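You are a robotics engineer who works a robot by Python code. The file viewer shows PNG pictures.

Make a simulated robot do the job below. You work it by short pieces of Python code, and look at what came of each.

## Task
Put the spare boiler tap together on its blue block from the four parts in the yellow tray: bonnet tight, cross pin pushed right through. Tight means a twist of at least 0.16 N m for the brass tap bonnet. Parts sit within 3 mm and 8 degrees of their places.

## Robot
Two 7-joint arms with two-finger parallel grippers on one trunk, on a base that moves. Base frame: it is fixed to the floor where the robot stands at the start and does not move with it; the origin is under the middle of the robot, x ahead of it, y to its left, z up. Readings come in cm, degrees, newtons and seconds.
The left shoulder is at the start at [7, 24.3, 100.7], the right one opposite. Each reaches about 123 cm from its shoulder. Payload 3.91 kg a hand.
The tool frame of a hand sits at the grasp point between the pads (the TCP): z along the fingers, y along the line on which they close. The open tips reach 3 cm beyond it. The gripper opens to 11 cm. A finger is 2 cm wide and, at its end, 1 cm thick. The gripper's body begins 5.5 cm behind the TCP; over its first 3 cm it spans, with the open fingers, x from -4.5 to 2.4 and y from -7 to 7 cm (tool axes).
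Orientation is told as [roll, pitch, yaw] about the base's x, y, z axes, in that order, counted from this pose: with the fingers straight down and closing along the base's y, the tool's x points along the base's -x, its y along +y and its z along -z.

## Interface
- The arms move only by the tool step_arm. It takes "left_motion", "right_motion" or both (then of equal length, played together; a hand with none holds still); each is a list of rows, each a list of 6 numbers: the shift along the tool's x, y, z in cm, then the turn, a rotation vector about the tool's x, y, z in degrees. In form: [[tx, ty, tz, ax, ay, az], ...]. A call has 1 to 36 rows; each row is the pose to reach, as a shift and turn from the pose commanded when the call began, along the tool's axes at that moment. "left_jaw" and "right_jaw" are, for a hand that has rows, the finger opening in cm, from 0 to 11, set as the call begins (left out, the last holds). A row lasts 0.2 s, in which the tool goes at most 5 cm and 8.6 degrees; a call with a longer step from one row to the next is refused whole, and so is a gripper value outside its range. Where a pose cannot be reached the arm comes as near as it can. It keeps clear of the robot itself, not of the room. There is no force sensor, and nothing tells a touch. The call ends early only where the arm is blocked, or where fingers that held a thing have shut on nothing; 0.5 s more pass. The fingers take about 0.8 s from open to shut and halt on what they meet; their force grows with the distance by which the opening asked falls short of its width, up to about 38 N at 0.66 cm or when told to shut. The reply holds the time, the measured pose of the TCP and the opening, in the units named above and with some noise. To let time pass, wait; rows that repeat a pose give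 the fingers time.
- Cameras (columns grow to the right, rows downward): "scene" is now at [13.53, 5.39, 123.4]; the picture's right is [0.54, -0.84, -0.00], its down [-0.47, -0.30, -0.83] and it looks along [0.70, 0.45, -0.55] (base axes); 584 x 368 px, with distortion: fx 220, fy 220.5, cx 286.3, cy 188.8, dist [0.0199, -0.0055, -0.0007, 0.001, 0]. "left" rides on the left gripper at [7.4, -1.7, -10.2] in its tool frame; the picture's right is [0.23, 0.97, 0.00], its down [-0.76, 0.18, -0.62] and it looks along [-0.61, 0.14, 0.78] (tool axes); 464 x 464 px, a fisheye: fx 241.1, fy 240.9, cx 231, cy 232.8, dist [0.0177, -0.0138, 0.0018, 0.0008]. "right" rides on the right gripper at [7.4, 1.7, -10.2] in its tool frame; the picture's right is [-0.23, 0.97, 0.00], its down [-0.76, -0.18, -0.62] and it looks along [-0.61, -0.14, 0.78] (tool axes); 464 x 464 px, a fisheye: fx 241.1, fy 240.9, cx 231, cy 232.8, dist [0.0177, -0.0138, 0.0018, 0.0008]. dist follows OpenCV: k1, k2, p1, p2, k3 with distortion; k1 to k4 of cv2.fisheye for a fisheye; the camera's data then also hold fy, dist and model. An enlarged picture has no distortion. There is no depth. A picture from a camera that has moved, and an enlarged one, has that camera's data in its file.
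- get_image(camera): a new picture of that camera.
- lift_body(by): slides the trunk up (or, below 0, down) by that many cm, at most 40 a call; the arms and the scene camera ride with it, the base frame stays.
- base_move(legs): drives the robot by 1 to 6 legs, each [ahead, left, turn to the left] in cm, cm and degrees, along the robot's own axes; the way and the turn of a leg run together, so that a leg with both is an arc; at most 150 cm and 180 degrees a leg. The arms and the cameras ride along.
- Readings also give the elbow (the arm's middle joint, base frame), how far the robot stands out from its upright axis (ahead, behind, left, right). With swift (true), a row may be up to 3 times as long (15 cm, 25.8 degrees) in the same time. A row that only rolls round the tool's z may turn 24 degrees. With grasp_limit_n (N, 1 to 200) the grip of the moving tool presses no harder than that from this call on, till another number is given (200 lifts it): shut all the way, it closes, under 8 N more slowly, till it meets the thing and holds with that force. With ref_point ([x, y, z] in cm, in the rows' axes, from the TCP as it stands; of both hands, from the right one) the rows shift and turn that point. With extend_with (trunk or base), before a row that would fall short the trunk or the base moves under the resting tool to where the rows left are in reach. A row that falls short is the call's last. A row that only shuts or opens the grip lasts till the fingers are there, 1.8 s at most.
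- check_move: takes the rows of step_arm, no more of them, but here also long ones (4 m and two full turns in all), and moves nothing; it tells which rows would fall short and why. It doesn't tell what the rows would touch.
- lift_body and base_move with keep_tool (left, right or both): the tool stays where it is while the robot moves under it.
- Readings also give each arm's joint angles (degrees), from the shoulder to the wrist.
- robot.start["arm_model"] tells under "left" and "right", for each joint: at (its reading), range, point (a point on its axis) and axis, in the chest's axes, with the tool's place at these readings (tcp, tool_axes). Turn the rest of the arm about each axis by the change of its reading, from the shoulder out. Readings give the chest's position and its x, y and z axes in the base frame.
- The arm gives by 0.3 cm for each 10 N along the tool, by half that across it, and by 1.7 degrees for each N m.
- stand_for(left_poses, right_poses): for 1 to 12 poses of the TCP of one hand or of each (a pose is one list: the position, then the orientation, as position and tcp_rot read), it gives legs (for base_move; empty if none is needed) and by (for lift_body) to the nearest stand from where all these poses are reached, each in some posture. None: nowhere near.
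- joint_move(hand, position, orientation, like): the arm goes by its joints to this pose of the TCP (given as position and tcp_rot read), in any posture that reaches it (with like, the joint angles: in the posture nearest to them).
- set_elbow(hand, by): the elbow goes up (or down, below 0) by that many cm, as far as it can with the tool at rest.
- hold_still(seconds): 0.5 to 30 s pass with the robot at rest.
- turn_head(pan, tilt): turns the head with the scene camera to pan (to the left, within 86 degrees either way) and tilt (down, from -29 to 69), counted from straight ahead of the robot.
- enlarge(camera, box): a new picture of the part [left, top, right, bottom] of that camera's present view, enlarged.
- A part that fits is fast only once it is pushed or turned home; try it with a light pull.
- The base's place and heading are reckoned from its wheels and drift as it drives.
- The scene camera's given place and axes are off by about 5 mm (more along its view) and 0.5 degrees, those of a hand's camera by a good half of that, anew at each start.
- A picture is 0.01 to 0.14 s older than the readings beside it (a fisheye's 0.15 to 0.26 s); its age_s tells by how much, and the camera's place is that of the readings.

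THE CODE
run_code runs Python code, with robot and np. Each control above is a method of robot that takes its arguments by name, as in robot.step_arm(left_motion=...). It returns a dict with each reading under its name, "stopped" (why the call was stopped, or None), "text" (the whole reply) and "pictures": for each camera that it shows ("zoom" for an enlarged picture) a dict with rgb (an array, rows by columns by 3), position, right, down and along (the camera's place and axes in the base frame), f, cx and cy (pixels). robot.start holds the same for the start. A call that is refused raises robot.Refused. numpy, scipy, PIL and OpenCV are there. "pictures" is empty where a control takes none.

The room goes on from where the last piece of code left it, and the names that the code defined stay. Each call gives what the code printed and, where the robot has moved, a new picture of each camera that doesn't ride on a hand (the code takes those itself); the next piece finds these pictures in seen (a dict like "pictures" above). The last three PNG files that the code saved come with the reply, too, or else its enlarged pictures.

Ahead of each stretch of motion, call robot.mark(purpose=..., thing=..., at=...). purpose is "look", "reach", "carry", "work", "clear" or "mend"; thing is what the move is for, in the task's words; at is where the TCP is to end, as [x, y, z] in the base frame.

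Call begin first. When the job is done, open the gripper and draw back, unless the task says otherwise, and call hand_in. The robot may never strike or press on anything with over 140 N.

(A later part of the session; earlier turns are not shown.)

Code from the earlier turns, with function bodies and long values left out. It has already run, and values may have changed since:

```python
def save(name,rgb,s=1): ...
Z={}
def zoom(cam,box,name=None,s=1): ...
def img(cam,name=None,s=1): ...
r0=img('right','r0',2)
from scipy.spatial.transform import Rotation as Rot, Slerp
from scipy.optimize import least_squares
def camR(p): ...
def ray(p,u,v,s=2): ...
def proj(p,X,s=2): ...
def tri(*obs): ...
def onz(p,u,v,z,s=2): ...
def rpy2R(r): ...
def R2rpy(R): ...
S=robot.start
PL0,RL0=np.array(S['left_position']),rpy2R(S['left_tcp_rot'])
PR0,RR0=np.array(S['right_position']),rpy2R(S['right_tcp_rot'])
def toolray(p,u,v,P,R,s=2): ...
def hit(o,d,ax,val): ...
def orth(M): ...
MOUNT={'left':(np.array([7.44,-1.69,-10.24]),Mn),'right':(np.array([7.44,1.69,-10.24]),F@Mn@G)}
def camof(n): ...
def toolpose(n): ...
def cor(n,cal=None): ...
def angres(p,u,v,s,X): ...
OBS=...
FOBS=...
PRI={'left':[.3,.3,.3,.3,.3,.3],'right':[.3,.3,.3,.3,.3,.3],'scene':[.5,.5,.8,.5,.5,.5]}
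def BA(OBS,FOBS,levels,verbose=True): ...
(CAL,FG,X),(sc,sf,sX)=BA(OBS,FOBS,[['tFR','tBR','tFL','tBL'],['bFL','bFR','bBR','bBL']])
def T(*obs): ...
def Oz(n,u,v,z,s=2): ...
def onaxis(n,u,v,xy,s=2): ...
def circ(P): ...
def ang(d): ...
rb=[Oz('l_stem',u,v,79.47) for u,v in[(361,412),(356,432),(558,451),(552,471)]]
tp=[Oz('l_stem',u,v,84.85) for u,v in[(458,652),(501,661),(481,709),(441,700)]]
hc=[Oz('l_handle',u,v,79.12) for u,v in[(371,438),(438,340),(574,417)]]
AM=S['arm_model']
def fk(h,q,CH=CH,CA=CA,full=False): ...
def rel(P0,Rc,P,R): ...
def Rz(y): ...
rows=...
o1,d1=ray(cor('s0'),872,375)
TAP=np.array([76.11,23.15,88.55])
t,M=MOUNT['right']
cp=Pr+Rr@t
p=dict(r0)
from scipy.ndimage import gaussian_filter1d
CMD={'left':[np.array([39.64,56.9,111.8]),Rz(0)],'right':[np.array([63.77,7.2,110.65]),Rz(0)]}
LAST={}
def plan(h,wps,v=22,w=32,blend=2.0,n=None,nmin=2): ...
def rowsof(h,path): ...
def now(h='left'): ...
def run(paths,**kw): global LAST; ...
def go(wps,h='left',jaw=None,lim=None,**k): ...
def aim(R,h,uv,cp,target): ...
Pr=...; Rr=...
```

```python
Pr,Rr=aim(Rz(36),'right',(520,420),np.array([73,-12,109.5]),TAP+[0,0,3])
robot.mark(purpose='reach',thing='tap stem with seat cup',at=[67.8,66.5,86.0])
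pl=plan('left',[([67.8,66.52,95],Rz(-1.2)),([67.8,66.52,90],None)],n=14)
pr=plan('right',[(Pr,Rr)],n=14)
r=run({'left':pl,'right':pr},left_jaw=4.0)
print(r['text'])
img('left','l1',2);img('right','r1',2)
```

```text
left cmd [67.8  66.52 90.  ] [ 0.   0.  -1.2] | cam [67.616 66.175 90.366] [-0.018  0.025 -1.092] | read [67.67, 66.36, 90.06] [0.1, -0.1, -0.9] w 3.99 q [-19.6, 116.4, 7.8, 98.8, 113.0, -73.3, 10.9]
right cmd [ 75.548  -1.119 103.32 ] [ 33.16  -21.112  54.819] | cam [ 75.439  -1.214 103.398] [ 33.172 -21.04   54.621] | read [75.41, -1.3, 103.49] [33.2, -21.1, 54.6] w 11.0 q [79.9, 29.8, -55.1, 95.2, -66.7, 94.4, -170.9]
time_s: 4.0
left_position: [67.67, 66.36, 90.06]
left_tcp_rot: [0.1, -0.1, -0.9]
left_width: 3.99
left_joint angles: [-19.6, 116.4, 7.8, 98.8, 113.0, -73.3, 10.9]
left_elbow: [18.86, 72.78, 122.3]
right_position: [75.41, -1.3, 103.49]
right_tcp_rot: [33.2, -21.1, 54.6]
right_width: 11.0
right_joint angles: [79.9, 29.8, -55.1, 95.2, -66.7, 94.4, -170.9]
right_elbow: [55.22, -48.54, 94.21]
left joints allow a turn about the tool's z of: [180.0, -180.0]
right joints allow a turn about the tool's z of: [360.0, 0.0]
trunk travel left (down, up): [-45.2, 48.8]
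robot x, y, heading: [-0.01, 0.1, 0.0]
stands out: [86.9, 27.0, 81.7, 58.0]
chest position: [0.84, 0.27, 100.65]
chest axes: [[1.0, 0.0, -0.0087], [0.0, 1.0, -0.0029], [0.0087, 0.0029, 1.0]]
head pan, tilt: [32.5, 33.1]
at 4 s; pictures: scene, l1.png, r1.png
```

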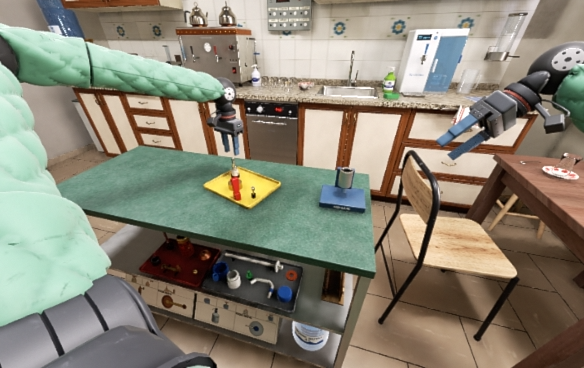

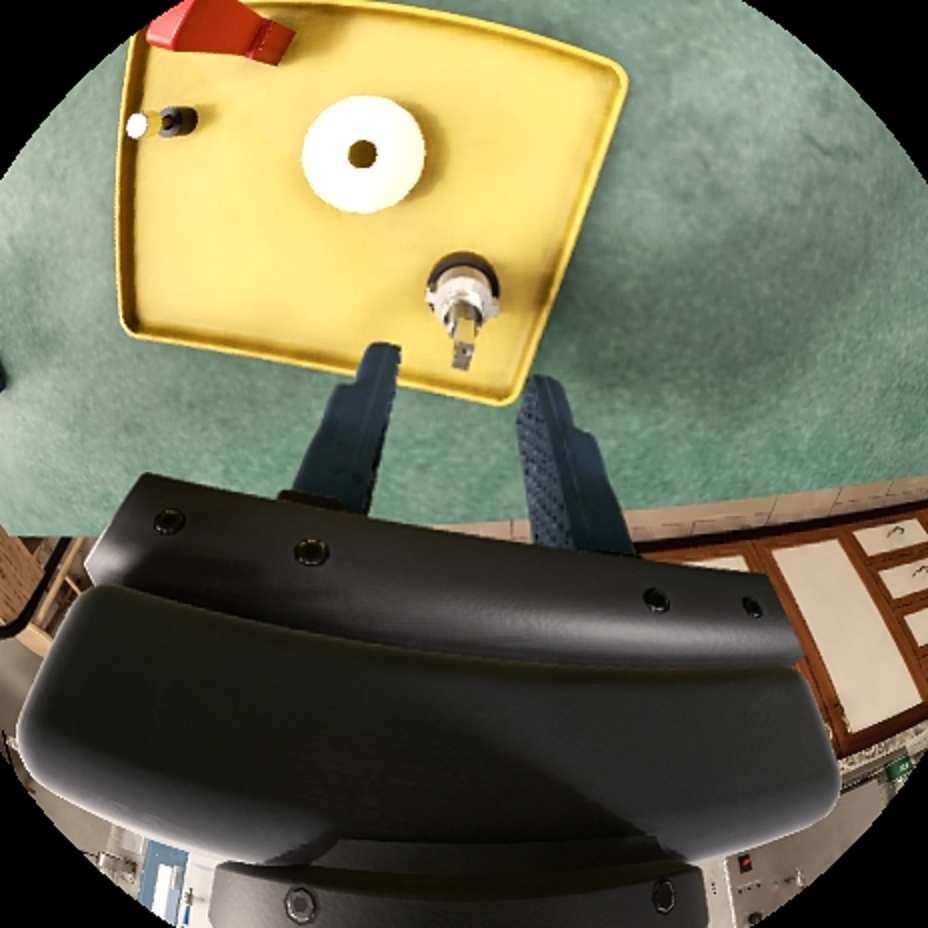

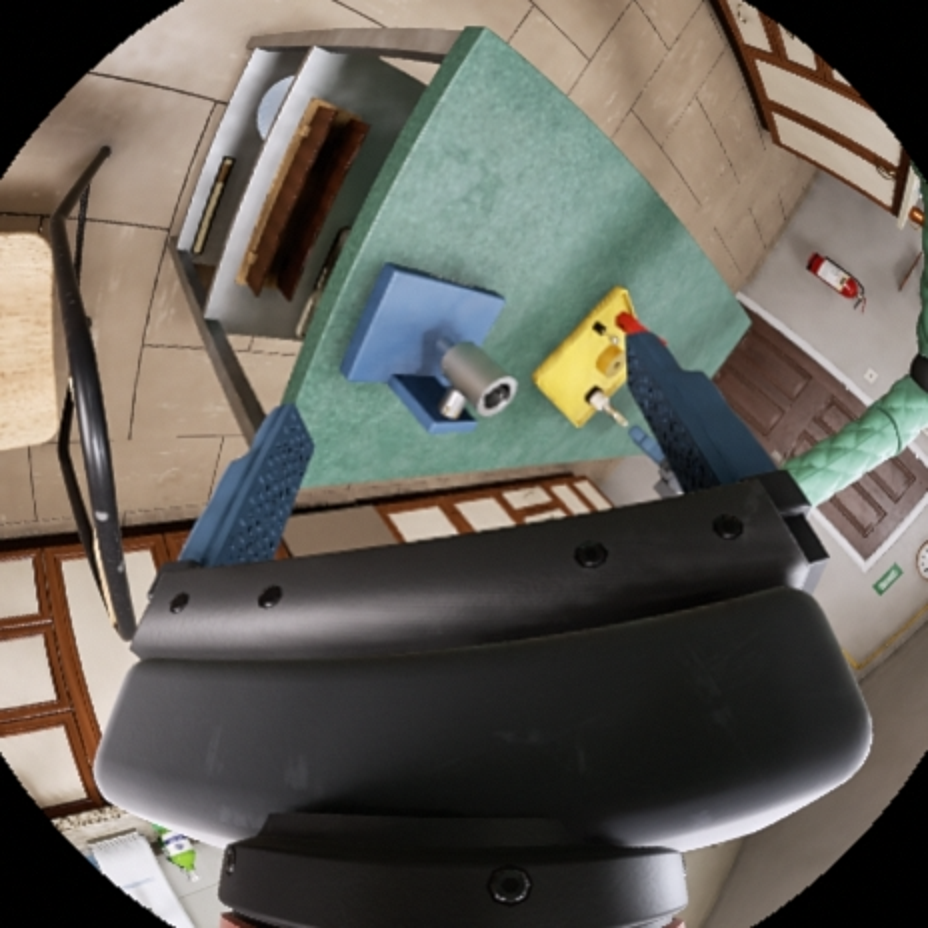

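```python
def pn(h='left'):
    P,R=now(h); print(h,P,R2rpy(R)); return P,R
pn();pn();pn('right')
def zat(cam,Xw,size,name,s=2):
    Z[name]=robot.get_image(camera=cam)['pictures'][cam]
    u,v=proj(cor(name),Xw,1)[0]; h=size/2; hv=h*(372/584 if cam=='scene' else 1)
    return zoom(cam,[u-h,v-hv,u+h,v+hv],name,s)
zoom('left',[180,120,280,220],'l1_stem',2)
zoom('left',[55,10,215,130],'l1_rest',2)
zoom('right',[165,125,265,225],'r1_blk',2)
for n in('l1','l1_stem','l1_rest'): print(toolpose(n)[0])
```

```text
left [67.616 66.175 90.366] [-0.018  0.025 -1.092]
left [67.616 66.175 90.366] [-0.018  0.025 -1.092]
right [ 75.439  -1.214 103.398] [ 33.172 -21.04   54.621]
[67.616 66.175 90.366]
[67.616 66.175 90.366]
[67.616 66.175 90.366]
at 4 s; pictures: l1_stem.png, l1_rest.png, r1_blk.png
```

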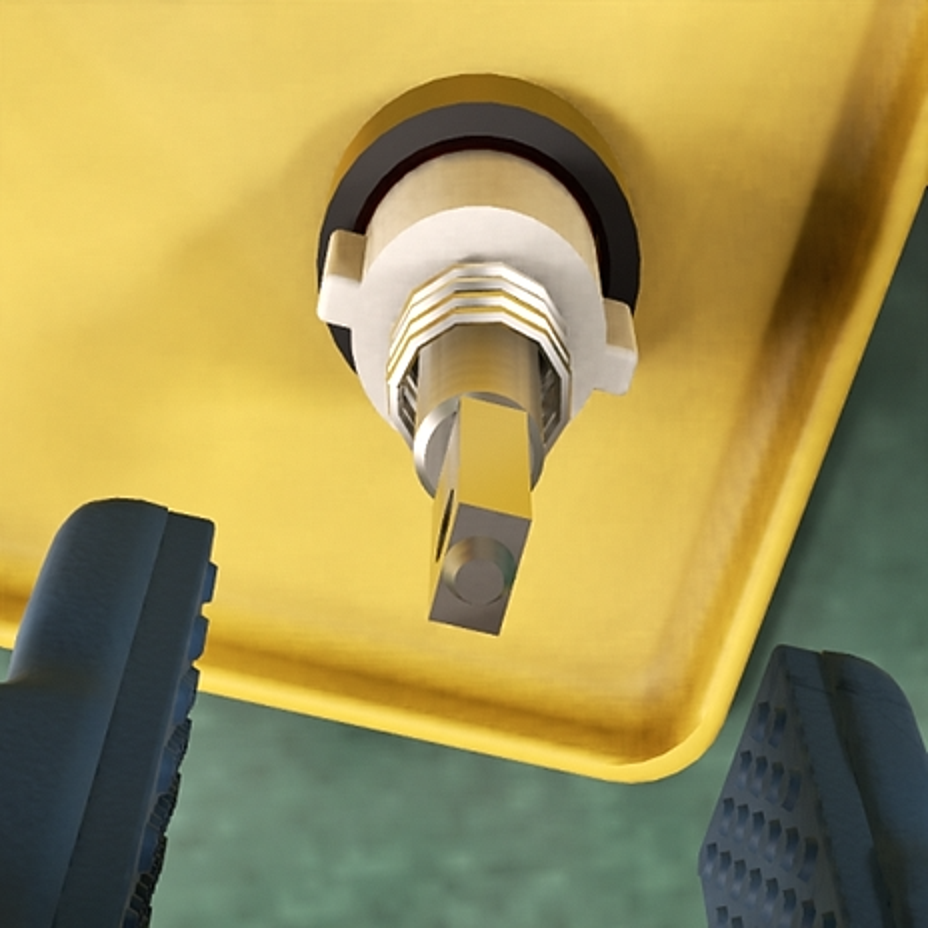

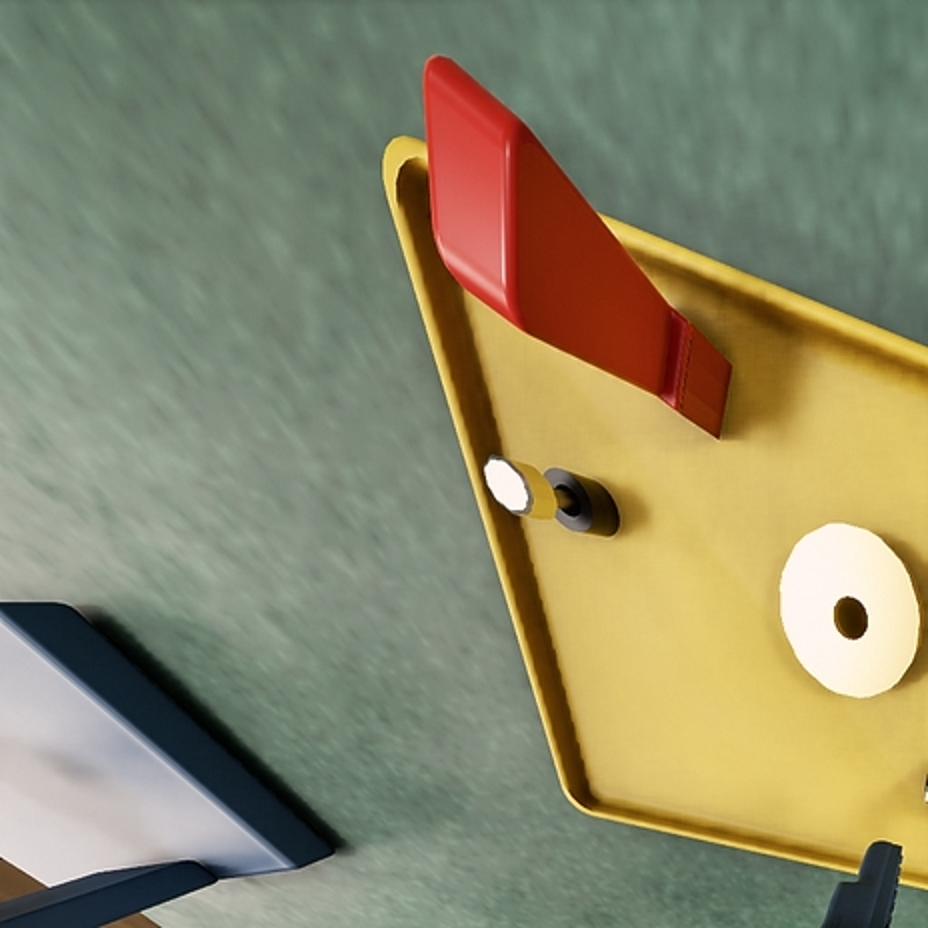

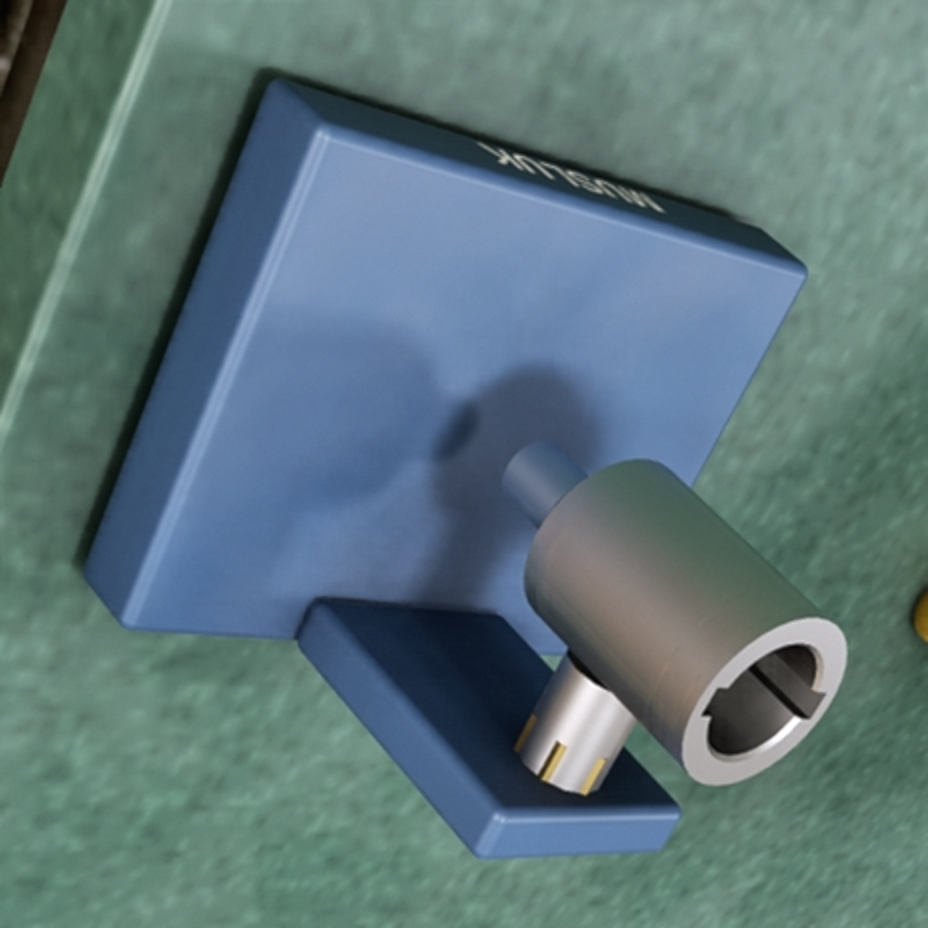

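```python
def fkr(r,h='left'):
    P,R=fk(h,r[h+'_joint angles'],np.array(r['chest position']),np.array(r['chest axes']).T); return P,R2rpy(R)
print(fkr(S),fkr(LAST),fkr(S,'right'),fkr(LAST,'right'))
print(seen['scene']['position'],seen['scene']['along'])
for k,n in[('stemtop','l1_stem'),('pin','l1_rest'),('bon','l1_rest'),('bFR','r1_blk'),('bFL','r1_blk'),('bBR','r1_blk'),('slot','r1_blk')]:
    print(k,proj(cor(n),X[k]))
print(T(('l1_stem',479,581),('l_b',513,746)),T(('l1_rest',506,485),('l_a',183,507)),T(('l1_rest',851,618),('l_a',711,604)))
print(T(('r1_blk',817,707),('r_a',622,661)))
for a,b in zip([(458,652),(501,661),(481,709),(441,700),(361,412),(356,432),(558,451),(552,471)],[(458,502),(532,519),(500,636),(428,620),(326,273),(317,318),(638,352),(627,395)]):
    print(T(('l_stem',)+a,('l1_stem',)+b))
P,R=toolpose('l1_stem')
for u,v in[(216,520),(776,643),(698,862)]: print(hit(*toolray(cor('l1_stem'),u,v,P,R),2,3.01))
zat('scene',[67.8,66.5,85],48,'s1_stem')
zat('right',[67.8,66.5,85],50,'r1_stem')
zat('right',TAP,50,'r1_tap')
```

```text
(array([ 39.017,  56.342, 112.36 ]), array([ 0.113, -0.385, -0.05 ])) (array([67.073, 65.892, 90.918]), array([ 0.277, -0.4  , -1.028])) (array([ 63.064,   6.7  , 111.187]), array([ 0.159, -0.241,  0.048])) (array([ 74.729,  -1.777, 104.034]), array([ 32.877, -21.677,  54.642]))
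[ 13.84   5.3  123.37] [ 0.702  0.448 -0.554]
stemtop [[508.608 593.982]]
pin [[528.266 499.098]]
bon [[859.995 625.799]]
bFR [[312.721 132.517]]
bFL [[798.774 273.355]]
bBR [[116.454 625.112]]
slot [[806.373 708.155]]
(array([67.555, 66.327, 85.362]), [0.11, 0.11]) (array([60.418, 50.698, 81.159]), [0.13, 0.13]) (array([61.598, 60.73 , 79.147]), [0.12, 0.12])
(array([75.35 , 24.705, 88.807]), [0.02, 0.02])
(array([67.018, 66.012, 85.157]), [0.09, 0.09])
(array([67.015, 66.65 , 85.195]), [0.11, 0.11])
(array([68.111, 66.637, 85.152]), [0.12, 0.12])
(array([68.094, 66.009, 85.136]), [0.12, 0.12])
(array([67.193, 64.648, 79.842]), [0.1, 0.1])
(array([67.654, 64.656, 79.824]), [0.13, 0.13])
(array([67.389, 67.996, 79.647]), [0.11, 0.11])
(array([67.87 , 68.021, 79.603]), [0.12, 0.12])
[ 0.983 -2.078  3.01 ]
[0.976 2.053 3.01 ]
[-0.992  2.067  3.01 ]
at 4 s; pictures: s1_stem.png, r1_stem.png, r1_tap.png
```

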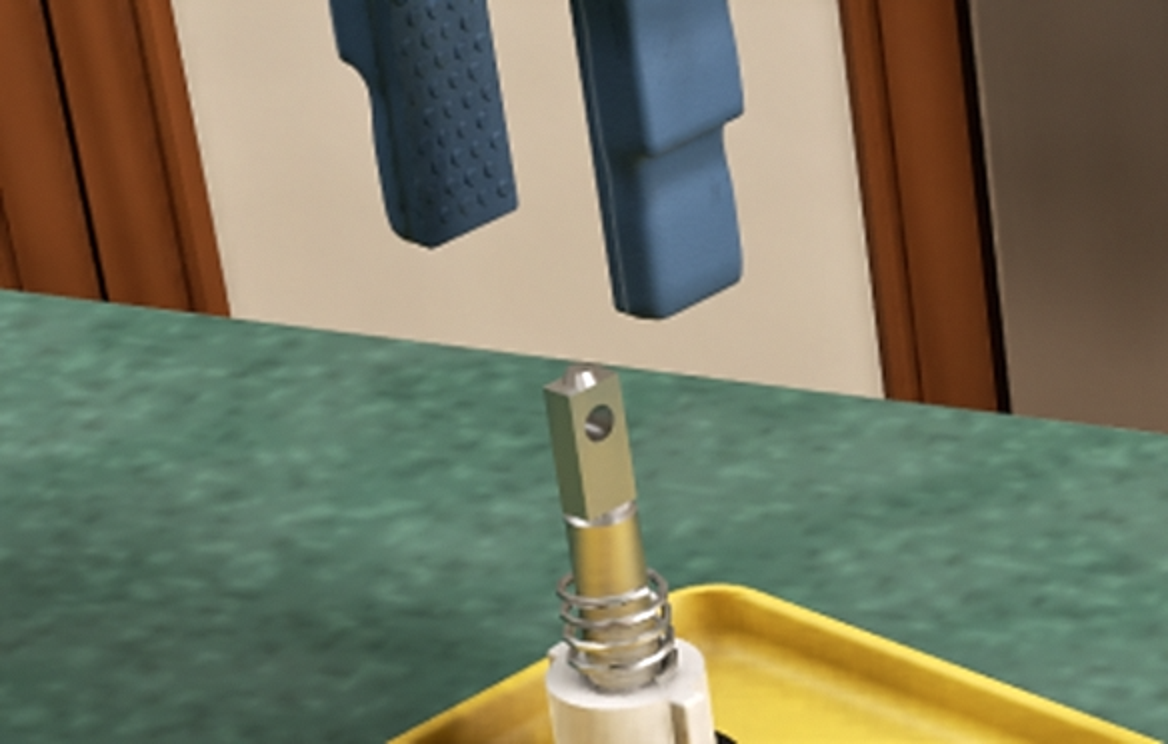

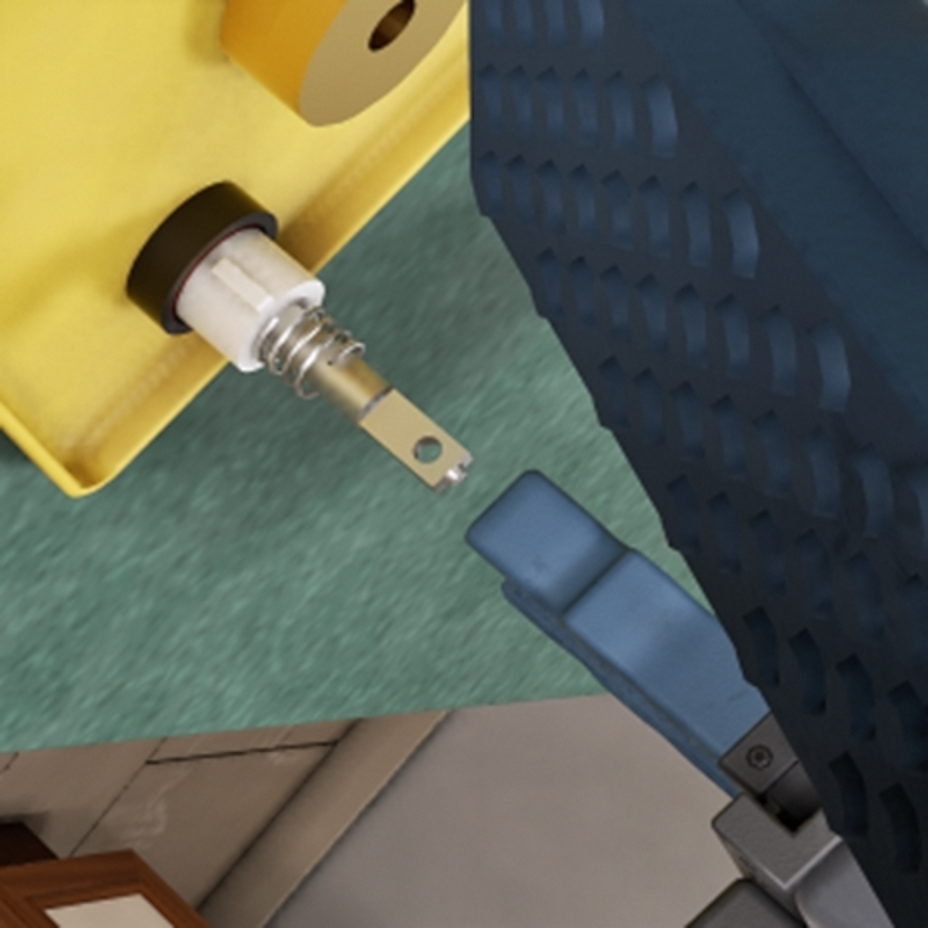

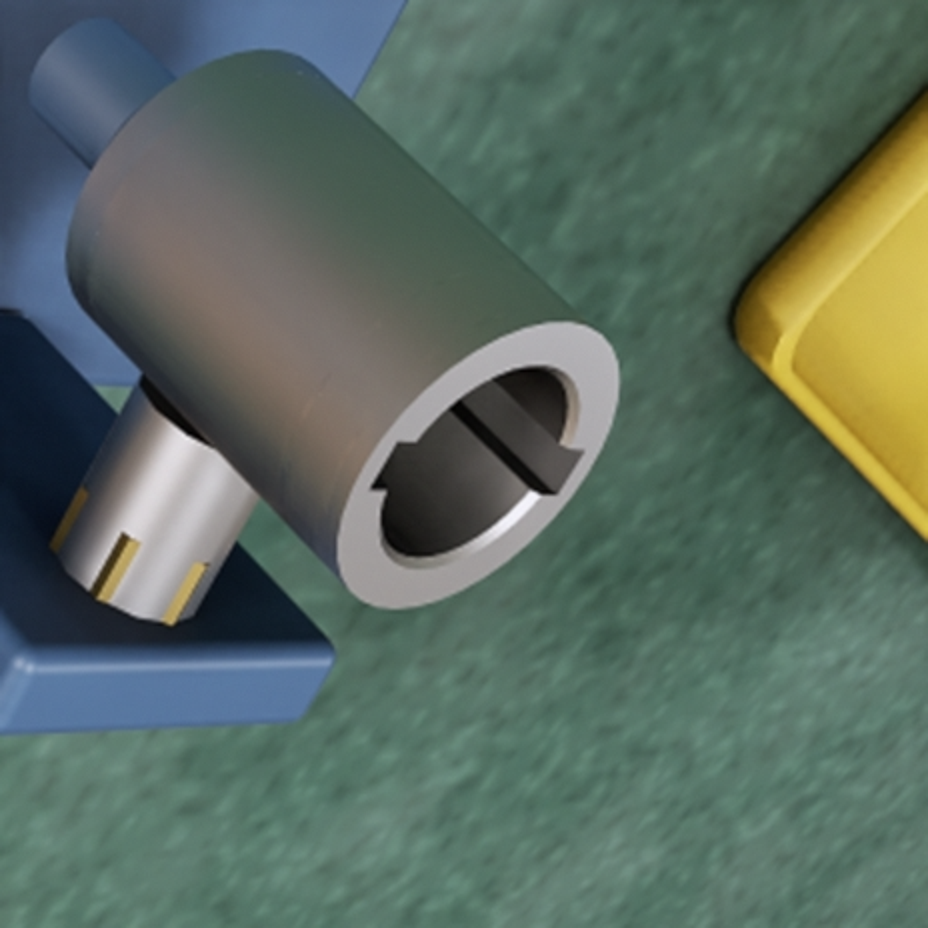

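```python
import re
def staof(n):
    m=re.match(r'([lrs])(\d+)',n); return m.group(0) if m else {'l':'l0','r':'r0','s':'s0','z':'s0'}[n[0]]
STA={}
_R={}
def nomR(n):
    if n not in _R or _R[n][0] is not Z[n]: _R[n]=(Z[n],camR(Z[n]))
    return _R[n][1]
def stapose(n,sta=None):
    s=(STA if sta is None else sta).get(staof(n),np.zeros(6))
    return np.array(Z[n]['position'])+s[:3],Rot.from_rotvec(s[3:],degrees=True).as_matrix()@nomR(n)
def campose(n,cal=None,sta=None):
    o,R=stapose(n,sta); c=(cal or CAL)[camof(n)]
    return o+R@c[:3],R@Rot.from_rotvec(c[3:],degrees=True).as_matrix()
def cor(n,cal=None,sta=None):
    p=dict(Z[n]); p['position'],R=campose(n,cal,sta); p['right'],p['down'],p['along']=R.T; return p
def tpose(n,sta=None):
    o,R=stapose(n,sta); t,M=MOUNT[camof(n)]; R=R@M.T; return o-R@t,R
def camray(n,u,v,s=2):
    d=nomR(n).T@ray(n,u,v,s)[1]; a=np.cross([0,1,0],d);a/=np.linalg.norm(a); return np.array([a,np.cross(d,a)])
def tray_(n,u,v,s=2): return toolray(cor(n),u,v,*tpose(n),s)
FO=[(h,(a*.98,b*5.56,3.01),n,u,v) for h,(a,b),n,u,v in FOBS]
FO+=[('l1',(.98,-2.06,3.01),'l1_stem',216,520),('l1',(.98,2.06,3.01),'l1_stem',776,643),('l1',(-.98,2.06,3.01),'l1_stem',698,862),
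('l1',(.98,2.06,3.01),'s1_stem',432,249),('l1',(-.98,2.06,3.01),'s1_stem',519,208),('l1',(.98,-2.06,3.01),'s1_stem',615,309)]
OBS=[o for o in OBS if o[0] not in('fl1','slot')]
OBS+=[('stemtop','l1_stem',479,581),('pin','l1_rest',506,485),('bon','l1_rest',851,618),('stemhole','s1_stem',599,423),('stemhole','r1_stem',427,450),('stemhole','l1_stem',445,526),('bon','r1_stem',392,24),
('bFR','r1_blk',322,127),('bFL','r1_blk',807,269),('bBR','r1_blk',126,627),
('sLB','s_body',513,157),('sLF','s_body',511,177),('sRB','s_body',757,183),('sRF','s_body',757,204),
('sLB','r1_tap',556,494),('sLF','r1_tap',585,451),('sRB','r1_tap',370,489),('sRF','r1_tap',398,442),
('sLF','r_a',618,647),('sLB','r_a',627,673),
('tFR','r1',484,26),('tFL','r1',751,323),
('hb3','l1_rest',733,364),('hb3','l_handle',588,322),('hc3','l1_rest',693,326),('hc3','l_handle',574,417),('hc3','s_handle',381,472)]
for i,(a,b) in enumerate(zip([(458,652),(501,661),(481,709),(441,700)],[(458,502),(532,519),(500,636),(428,620)])):
    OBS+=[('st%d'%i,'l_stem')+a,('st%d'%i,'l1_stem')+b]
OBS+=[('st0','s1_stem',567,398),('st1','s1_stem',544,386),('st3','s1_stem',618,372)]
LEV=[['tFR','tBR','tFL','tBL'],['bFL','bFR','bBR','bBL'],['sLB','sLF','sRB','sRF']]
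READ={'l0':(PL0,RL0),'r0':(PR0,RR0),'l1':(np.array(LAST['left_position']),rpy2R(LAST['left_tcp_rot'])),'r1':(np.array(LAST['right_position']),rpy2R(LAST['right_tcp_rot']))}
def BA2(thr=1.2):
    global CAL,STA,X
    names=sorted({o[0] for o in OBS}); sts=sorted({staof(o[1]) for o in OBS}|{staof(o[2]) for o in FO}|{staof(o[0]) for o in FO}); X0=[]
    for n in names:
        ob=[o[1:] for o in OBS if o[0]==n]
        X0.append(X[n] if n in X else T(*ob)[0])
    CR=[camray(*o[1:]) for o in OBS]; CF=[camray(*o[2:]) for o in FO]
    sg=lambda n,s=2:np.hypot(0.0005,1.3/s/Z[n]['f'])
    k=18+6*len(sts)
    def unpack(x): return {'left':x[:6],'right':x[6:12],'scene':x[12:18]},dict(zip(sts,x[18:k].reshape(-1,6))),dict(zip(names,x[k:].reshape(-1,3)))
    def res(x,pr=False):
        cal,sta,Xx=unpack(x); r=[]; C={}
        def cc(n):
            s=staof(n)
            if s not in C: C[s]=campose(n,cal,sta)
            return C[s]
        for o,B in zip(OBS,CR):
            c,R=cc(o[1]); e=R.T@(Xx[o[0]]-c); e=B@e/np.linalg.norm(e)/sg(o[1],*o[4:])/(2 if o[0][:2] in('bF','bB') else 1); r+=list(e)
            if pr and np.abs(e).max()>thr: print(o[:2],e)
        for (h,q,n,u,v),B in zip(FO,CF):
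            P,Rt=tpose(h,sta); c,R=cc(n); e=R.T@(P+Rt@q-c); e=B@e/np.linalg.norm(e)/0.0012; r+=list(e)
            if pr and np.abs(e).max()>thr: print(h,q,n,e)
        for c in cal: r+=list(cal[c]/PRI[c])
        for s in sta: r+=list(sta[s]/[.12,.12,.12,.12,.12,.12])
        for s,(P,R) in READ.items():
            if s in sta:
                Pt,Rt=tpose(s,sta); r+=list((Pt-P)/.12)+list(Rot.from_matrix(R.T@Rt).as_rotvec(degrees=True)/.15)
        for L in LEV:
            z=np.array([Xx[k][2] for k in L]); r+=list((z-z.mean())/.03)
        return np.array(r)
    x0=np.r_[CAL['left'],CAL['right'],CAL['scene'],np.ravel([STA.get(s,np.zeros(6)) for s in sts]),np.ravel(X0)]
    sol=least_squares(res,x0,method='lm'); res(sol.x,True)
    CAL,st,Xn=unpack(sol.x); STA.update(st); X=Xn; print('cost',sol.cost,len(sol.fun)-len(x0))
BA2()
print(CAL);print(STA)
for k in X: print(k,X[k])
P,R=tpose('l1');print(P,R2rpy(R),R.T@(X['stemtop']-P))
```

```text
('tFR', 'r1') [0.972 1.419]
r0 (-0.98, 5.56, 3.01) r_f2 [ 0.27 -1.47]
cost 21.89045344610519 143
{'left': array([-0.013,  0.181,  0.031,  0.045, -0.1  , -0.2  ]), 'right': array([ 0.172,  0.054, -0.441,  0.049, -0.029, -0.163]), 'scene': array([-0.468,  0.519, -0.679, -0.111, -0.452, -0.253])}
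{'l0': array([ 0.024, -0.088,  0.037, -0.049,  0.045, -0.027]), 'l1': array([ 0.072,  0.066, -0.198,  0.062, -0.055,  0.086]), 'r0': array([-0.041, -0.049,  0.042,  0.008, -0.036,  0.   ]), 'r1': array([ 0.014,  0.007, -0.013, -0.004,  0.01 , -0.048]), 's0': array([-0.031,  0.005, -0.01 ,  0.004, -0.003,  0.018]), 's1': array([-0.008,  0.002, -0.006, -0.005,  0.01 ,  0.011])}
bBL [78.939 31.955 78.521]
bBR [83.848 18.086 78.524]
bFL [68.4   28.177 78.521]
bFR [73.35  14.322 78.521]
bon [61.764 60.716 78.835]
hb3 [55.972 55.973 76.501]
hc1 [55.315 53.918 79.268]
hc2 [57.085 53.289 76.482]
hc3 [56.015 55.979 79.259]
hhole [55.603 54.95  77.954]
pin [60.604 50.578 80.756]
sLB [75.645 24.812 88.75 ]
sLF [75.007 24.588 88.758]
sRB [76.815 21.486 88.759]
sRF [76.188 21.271 88.759]
st0 [67.122 66.019 85.013]
st1 [67.129 66.64  85.041]
st2 [68.218 66.621 85.019]
st3 [68.206 65.997 85.004]
stemhole [67.654 66.018 84.325]
stemtop [67.677 66.318 85.204]
tBL [ 64.492 134.685  75.88 ]
tBR [100.656  20.469  75.883]
tFL [ 17.088 119.482  75.88 ]
tFR [53.353  5.407 75.879]
[67.696 66.263 90.177] [ 0.045 -0.028 -1.006] [0.022 0.05  4.973]
at 4 s; pictures: none, as the robot has not moved
```

```python
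def mv(d,**k): return go([(CMD['left'][0]+np.array(d,float),None)],**k)
def jaw(w,lim=None,h='left'):
    kw={h+'_jaw':w}
    if lim is not None: kw['grasp_limit_n']=lim
    return run({h:[tuple(CMD[h])]},**kw)
def rec(k):
    READ['l%d'%k]=(np.array(LAST['left_position']),rpy2R(LAST['left_tcp_rot']))
    Z['l%d'%k]=robot.get_image(camera='left')['pictures']['left']
mv([-0.02,0.05,-4.05],v=8)
jaw(0,lim=30)
rec(2)
zoom('left',[180,135,280,235],'l2_stem',2)
zat('scene',[67.7,66.3,82],48,'s2_stem')
```

```text
left cmd [67.78 66.57 85.95] [ 0.   0.  -1.2] | cam [67.701 66.267 86.208] [-0.116  0.141 -0.942] | read [67.77, 66.35, 86.16] [0.1, 0.0, -0.9] w 3.99 q [-22.5, 116.0, 7.0, 99.3, 111.8, -69.6, 11.3]
left cmd [67.78 66.57 85.95] [ 0.   0.  -1.2] | cam [67.709 66.276 86.221] [-0.083  0.049 -0.994] | read [67.78, 66.37, 86.17] [0.1, -0.1, -1.1] w 0.55 q [-22.5, 116.0, 7.1, 99.3, 111.7, -69.6, 11.2]
at 7 s; pictures: scene, l2_stem.png, s2_stem.png
```

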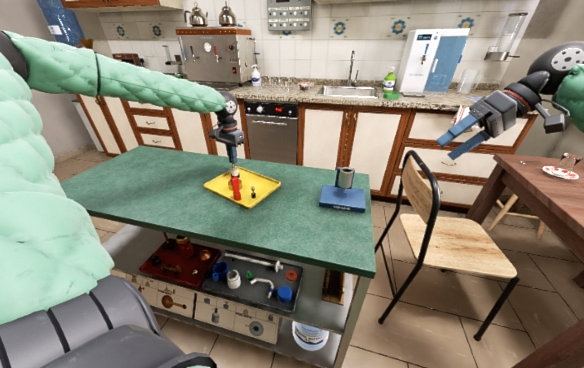

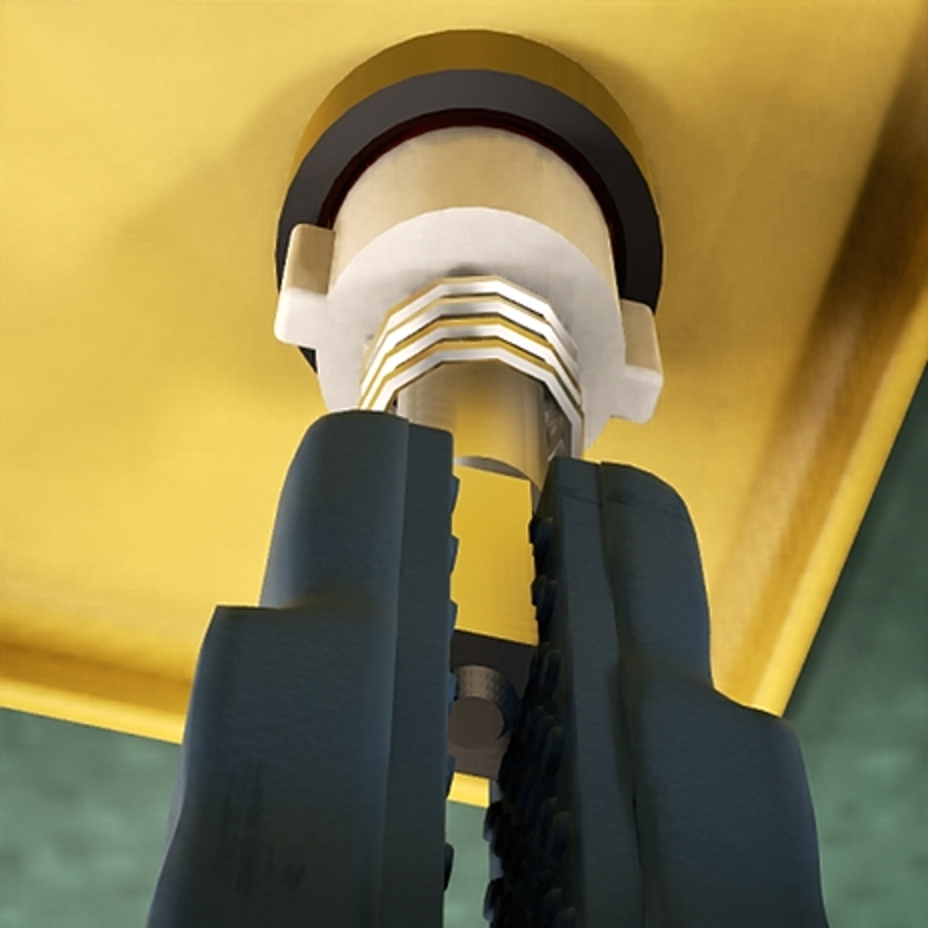

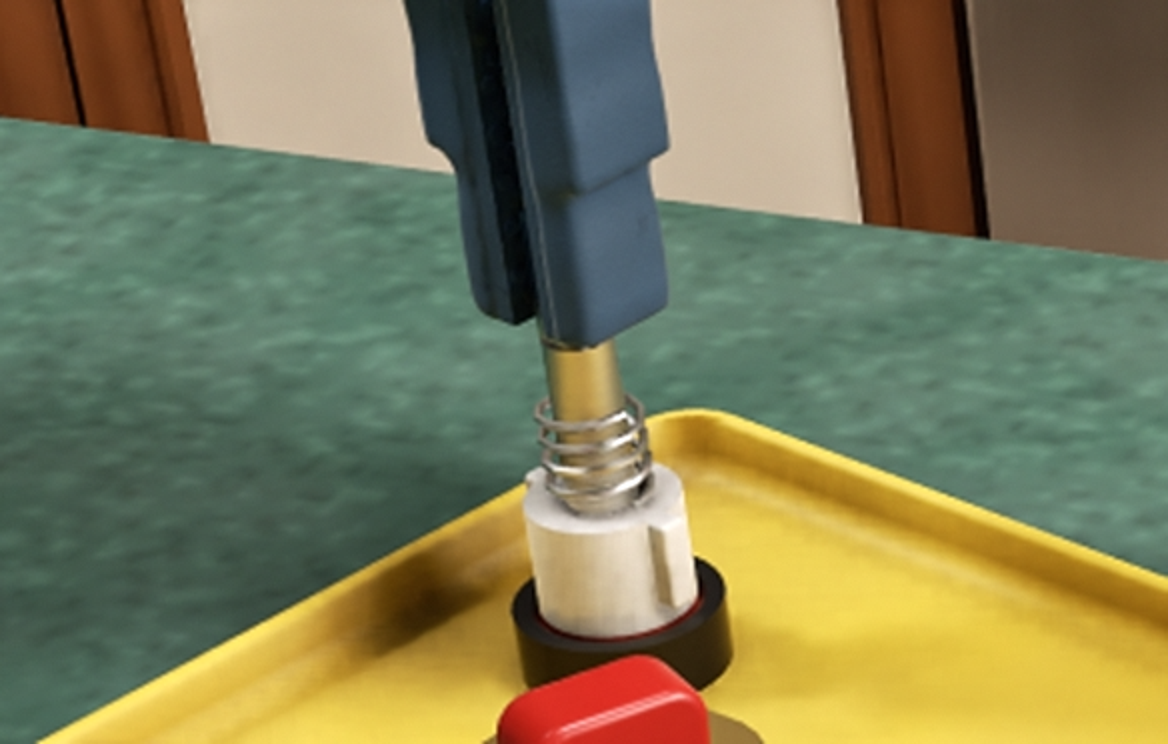

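```python
TAP=np.mean([X[k] for k in('sLB','sLF','sRB','sRF')],0);print(TAP,ang(X['sLB']+X['sLF']-X['sRB']-X['sRF']))
robot.mark(purpose='carry',thing='tap stem with seat cup',at=[75.9,23.05,93.2])
c=CMD['left'][0]
go([(c+[0,0,8],None),([70,56,101],Rz(4)),([76.0,23.3,102],Rz(19.5)),([76.0,23.3,99.3],None)],v=20,blend=2.0)
rec(3)
zoom('left',[180,110,280,210],'l3_a',2)
zat('scene',TAP+[0,0,2.5],48,'s3_a')
zat('right',TAP+[0,0,2.5],70,'r3_a')
```

```text
[75.913 23.039 88.756] 109.49
left cmd [76.  23.3 99.3] [ 0.   0.  19.5] | cam [75.794 23.068 99.597] [-0.331  0.18  19.131] | read [75.75, 23.24, 99.54] [-0.1, 0.0, 19.3] w 0.54 q [-44.1, 140.4, 47.9, 103.8, 121.3, -74.7, 66.2]
at 11 s; pictures: scene, l3_a.png, s3_a.png, r3_a.png
```

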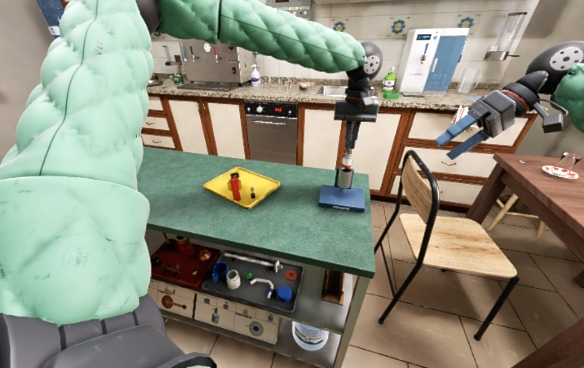

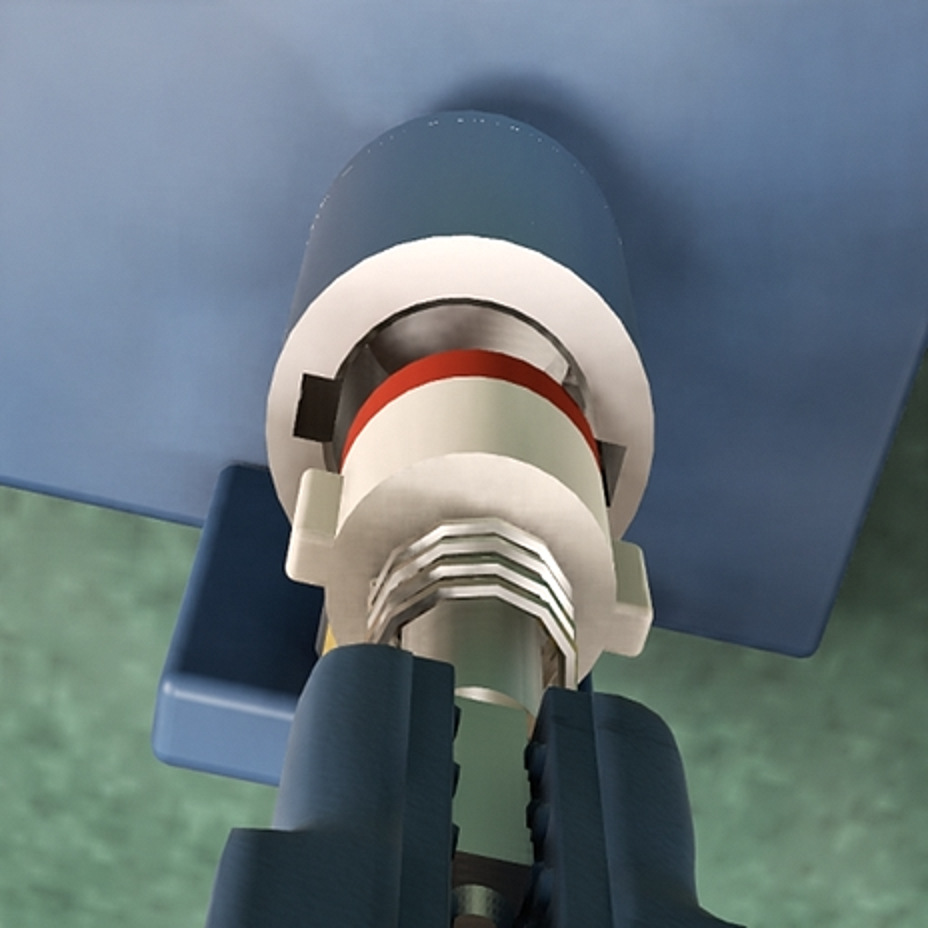

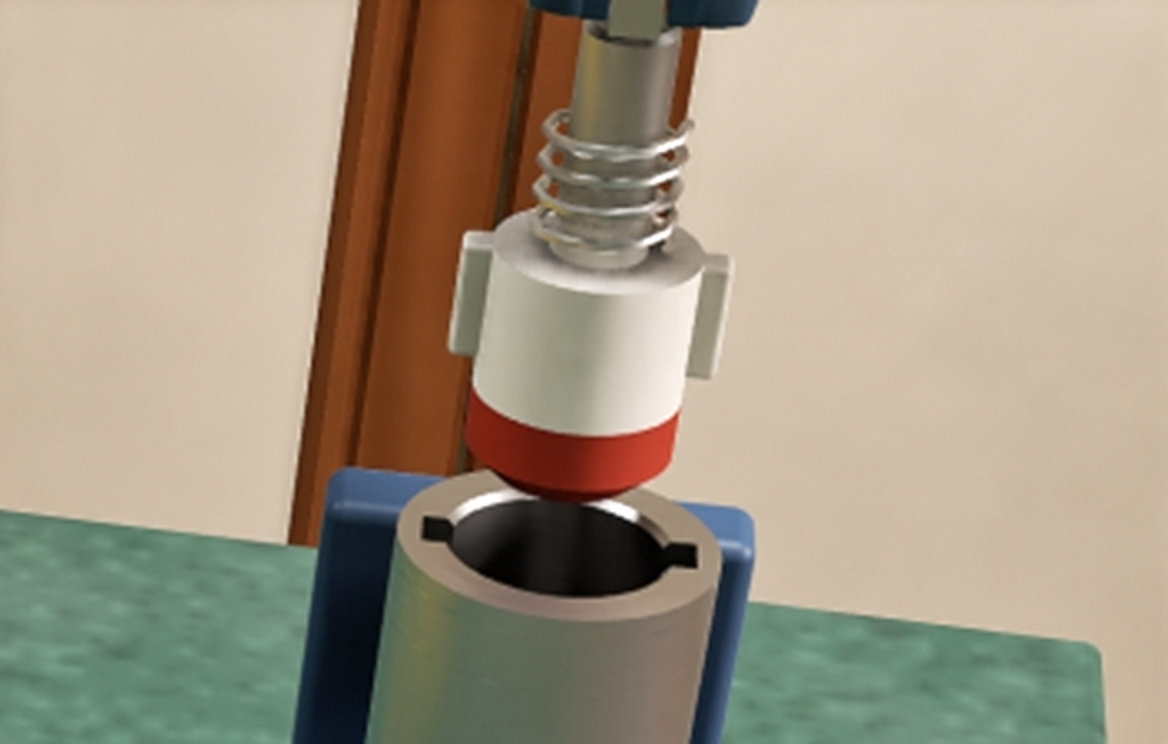

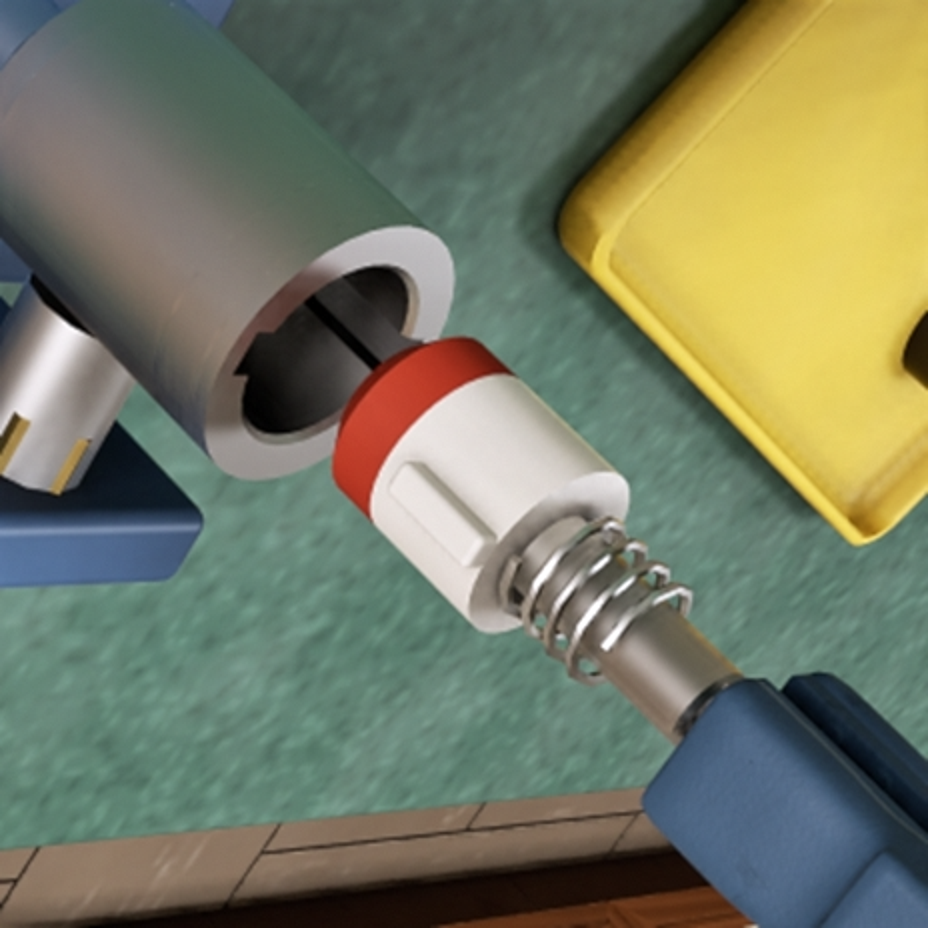

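```python
OBS+=[('sLB','s3_a',424,516),('sLF','s3_a',422,539),('sRB','s3_a',697,544),('sRF','s3_a',697,568),
('sRF','l3_a',303,372),('sRB','l3_a',292,436),('sLF','l3_a',627,446),('sRB','r3_a',234,375),('sRF','r3_a',259,333),
('bBL','l3_a',812,657),
('bBL','l1_rest',292,866)][:-2]
BA2()
TAP=np.mean([X[k] for k in('sLB','sLF','sRB','sRF')],0);print(TAP,ang(X['sLB']+X['sLF']-X['sRB']-X['sRF']))
P,R=tpose('l3');print(P,R2rpy(R),R.T@(TAP-P))
print('scene',[onaxis('s3_a',u,v,TAP) for u,v in[(397,530),(722,558),(471,385),(682,405),(492,245),(705,262),(578,70),(674,78)]])
print('right',[onaxis('r3_a',u,v,TAP) for u,v in[(217,466),(443,241),(371,519),(515,377),(473,626),(624,479),(672,737),(738,672)]])
print('left',[onaxis('l3_a',u,v,TAP) for u,v in[(266,410),(655,410),(341,470),(603,480)]])
print('body',circ([hit(*tray_('l3_a',u,v),2,(R.T@(TAP-P))[2]) for u,v in[(266,415),(655,415),(462,235),(293,525),(622,537)]]))
for z in(6.4,6.6):
  rb=[hit(*tray_('l3_a',u,v),2,z) for u,v in[(294,527),(284,578),(654,606),(640,657)]];print(np.mean(rb,0),ang(rb[2]+rb[3]-rb[0]-rb[1]))
```

```text
('tFR', 'r1') [1.006 1.432]
r0 (-0.98, 5.56, 3.01) r_f2 [ 0.253 -1.466]
cost 24.57538139878112 167
[75.922 23.044 88.764] 109.63
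[75.751 23.161 99.547] [-0.231  0.123 19.195] [-0.146 -0.124 10.784]
scene [(np.float64(88.65), 2.092), (np.float64(88.88), -2.073), (np.float64(90.88), 1.426), (np.float64(90.98), -1.238), (np.float64(92.89), 1.43), (np.float64(93.01), -1.21), (np.float64(95.4), 0.712), (np.float64(95.43), -0.456)]
right [(np.float64(88.74), -2.093), (np.float64(88.8), 2.086), (np.float64(90.91), -1.123), (np.float64(90.95), 1.46), (np.float64(93.04), -1.146), (np.float64(93.08), 1.479), (np.float64(95.98), -0.36), (np.float64(95.97), 0.754)]
left [(np.float64(89.68), -2.063), (np.float64(89.3), 2.103), (np.float64(90.26), -1.202), (np.float64(90.53), 1.473)]
body (array([-0.138, -0.113,  2.089]), np.float64(0.006344247319674423))
[ 0.083 -0.043  6.4  ] 89.88
[-0.003 -0.024  6.6  ] 89.88
at 11 s; pictures: none, as the robot has not moved
```

```python
c=CMD['left'][0]+[0.165,-0.085,0]
go([(c+[0,0,-0.6],Rz(19.9)),(c+[0,0,-3.0],None)],v=4,blend=0.2)
rec(4)
zoom('left',[180,120,280,220],'l4_a',2)
zat('scene',TAP+[0,0,1.5],48,'s4_a')
zat('right',TAP+[0,0,1.5],60,'r4_a')
```

```text
left cmd [76.165 23.215 96.3  ] [ 0.   0.  19.9] | cam [76.045 23.081 96.518] [-0.3    0.411 19.68 ] | read [75.99, 22.96, 96.42] [-0.2, 0.2, 19.7] w 0.54 q [-45.7, 140.7, 46.8, 104.4, 120.1, -72.3, 67.3]
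at 13 s; pictures: scene, l4_a.png, s4_a.png, r4_a.png
```

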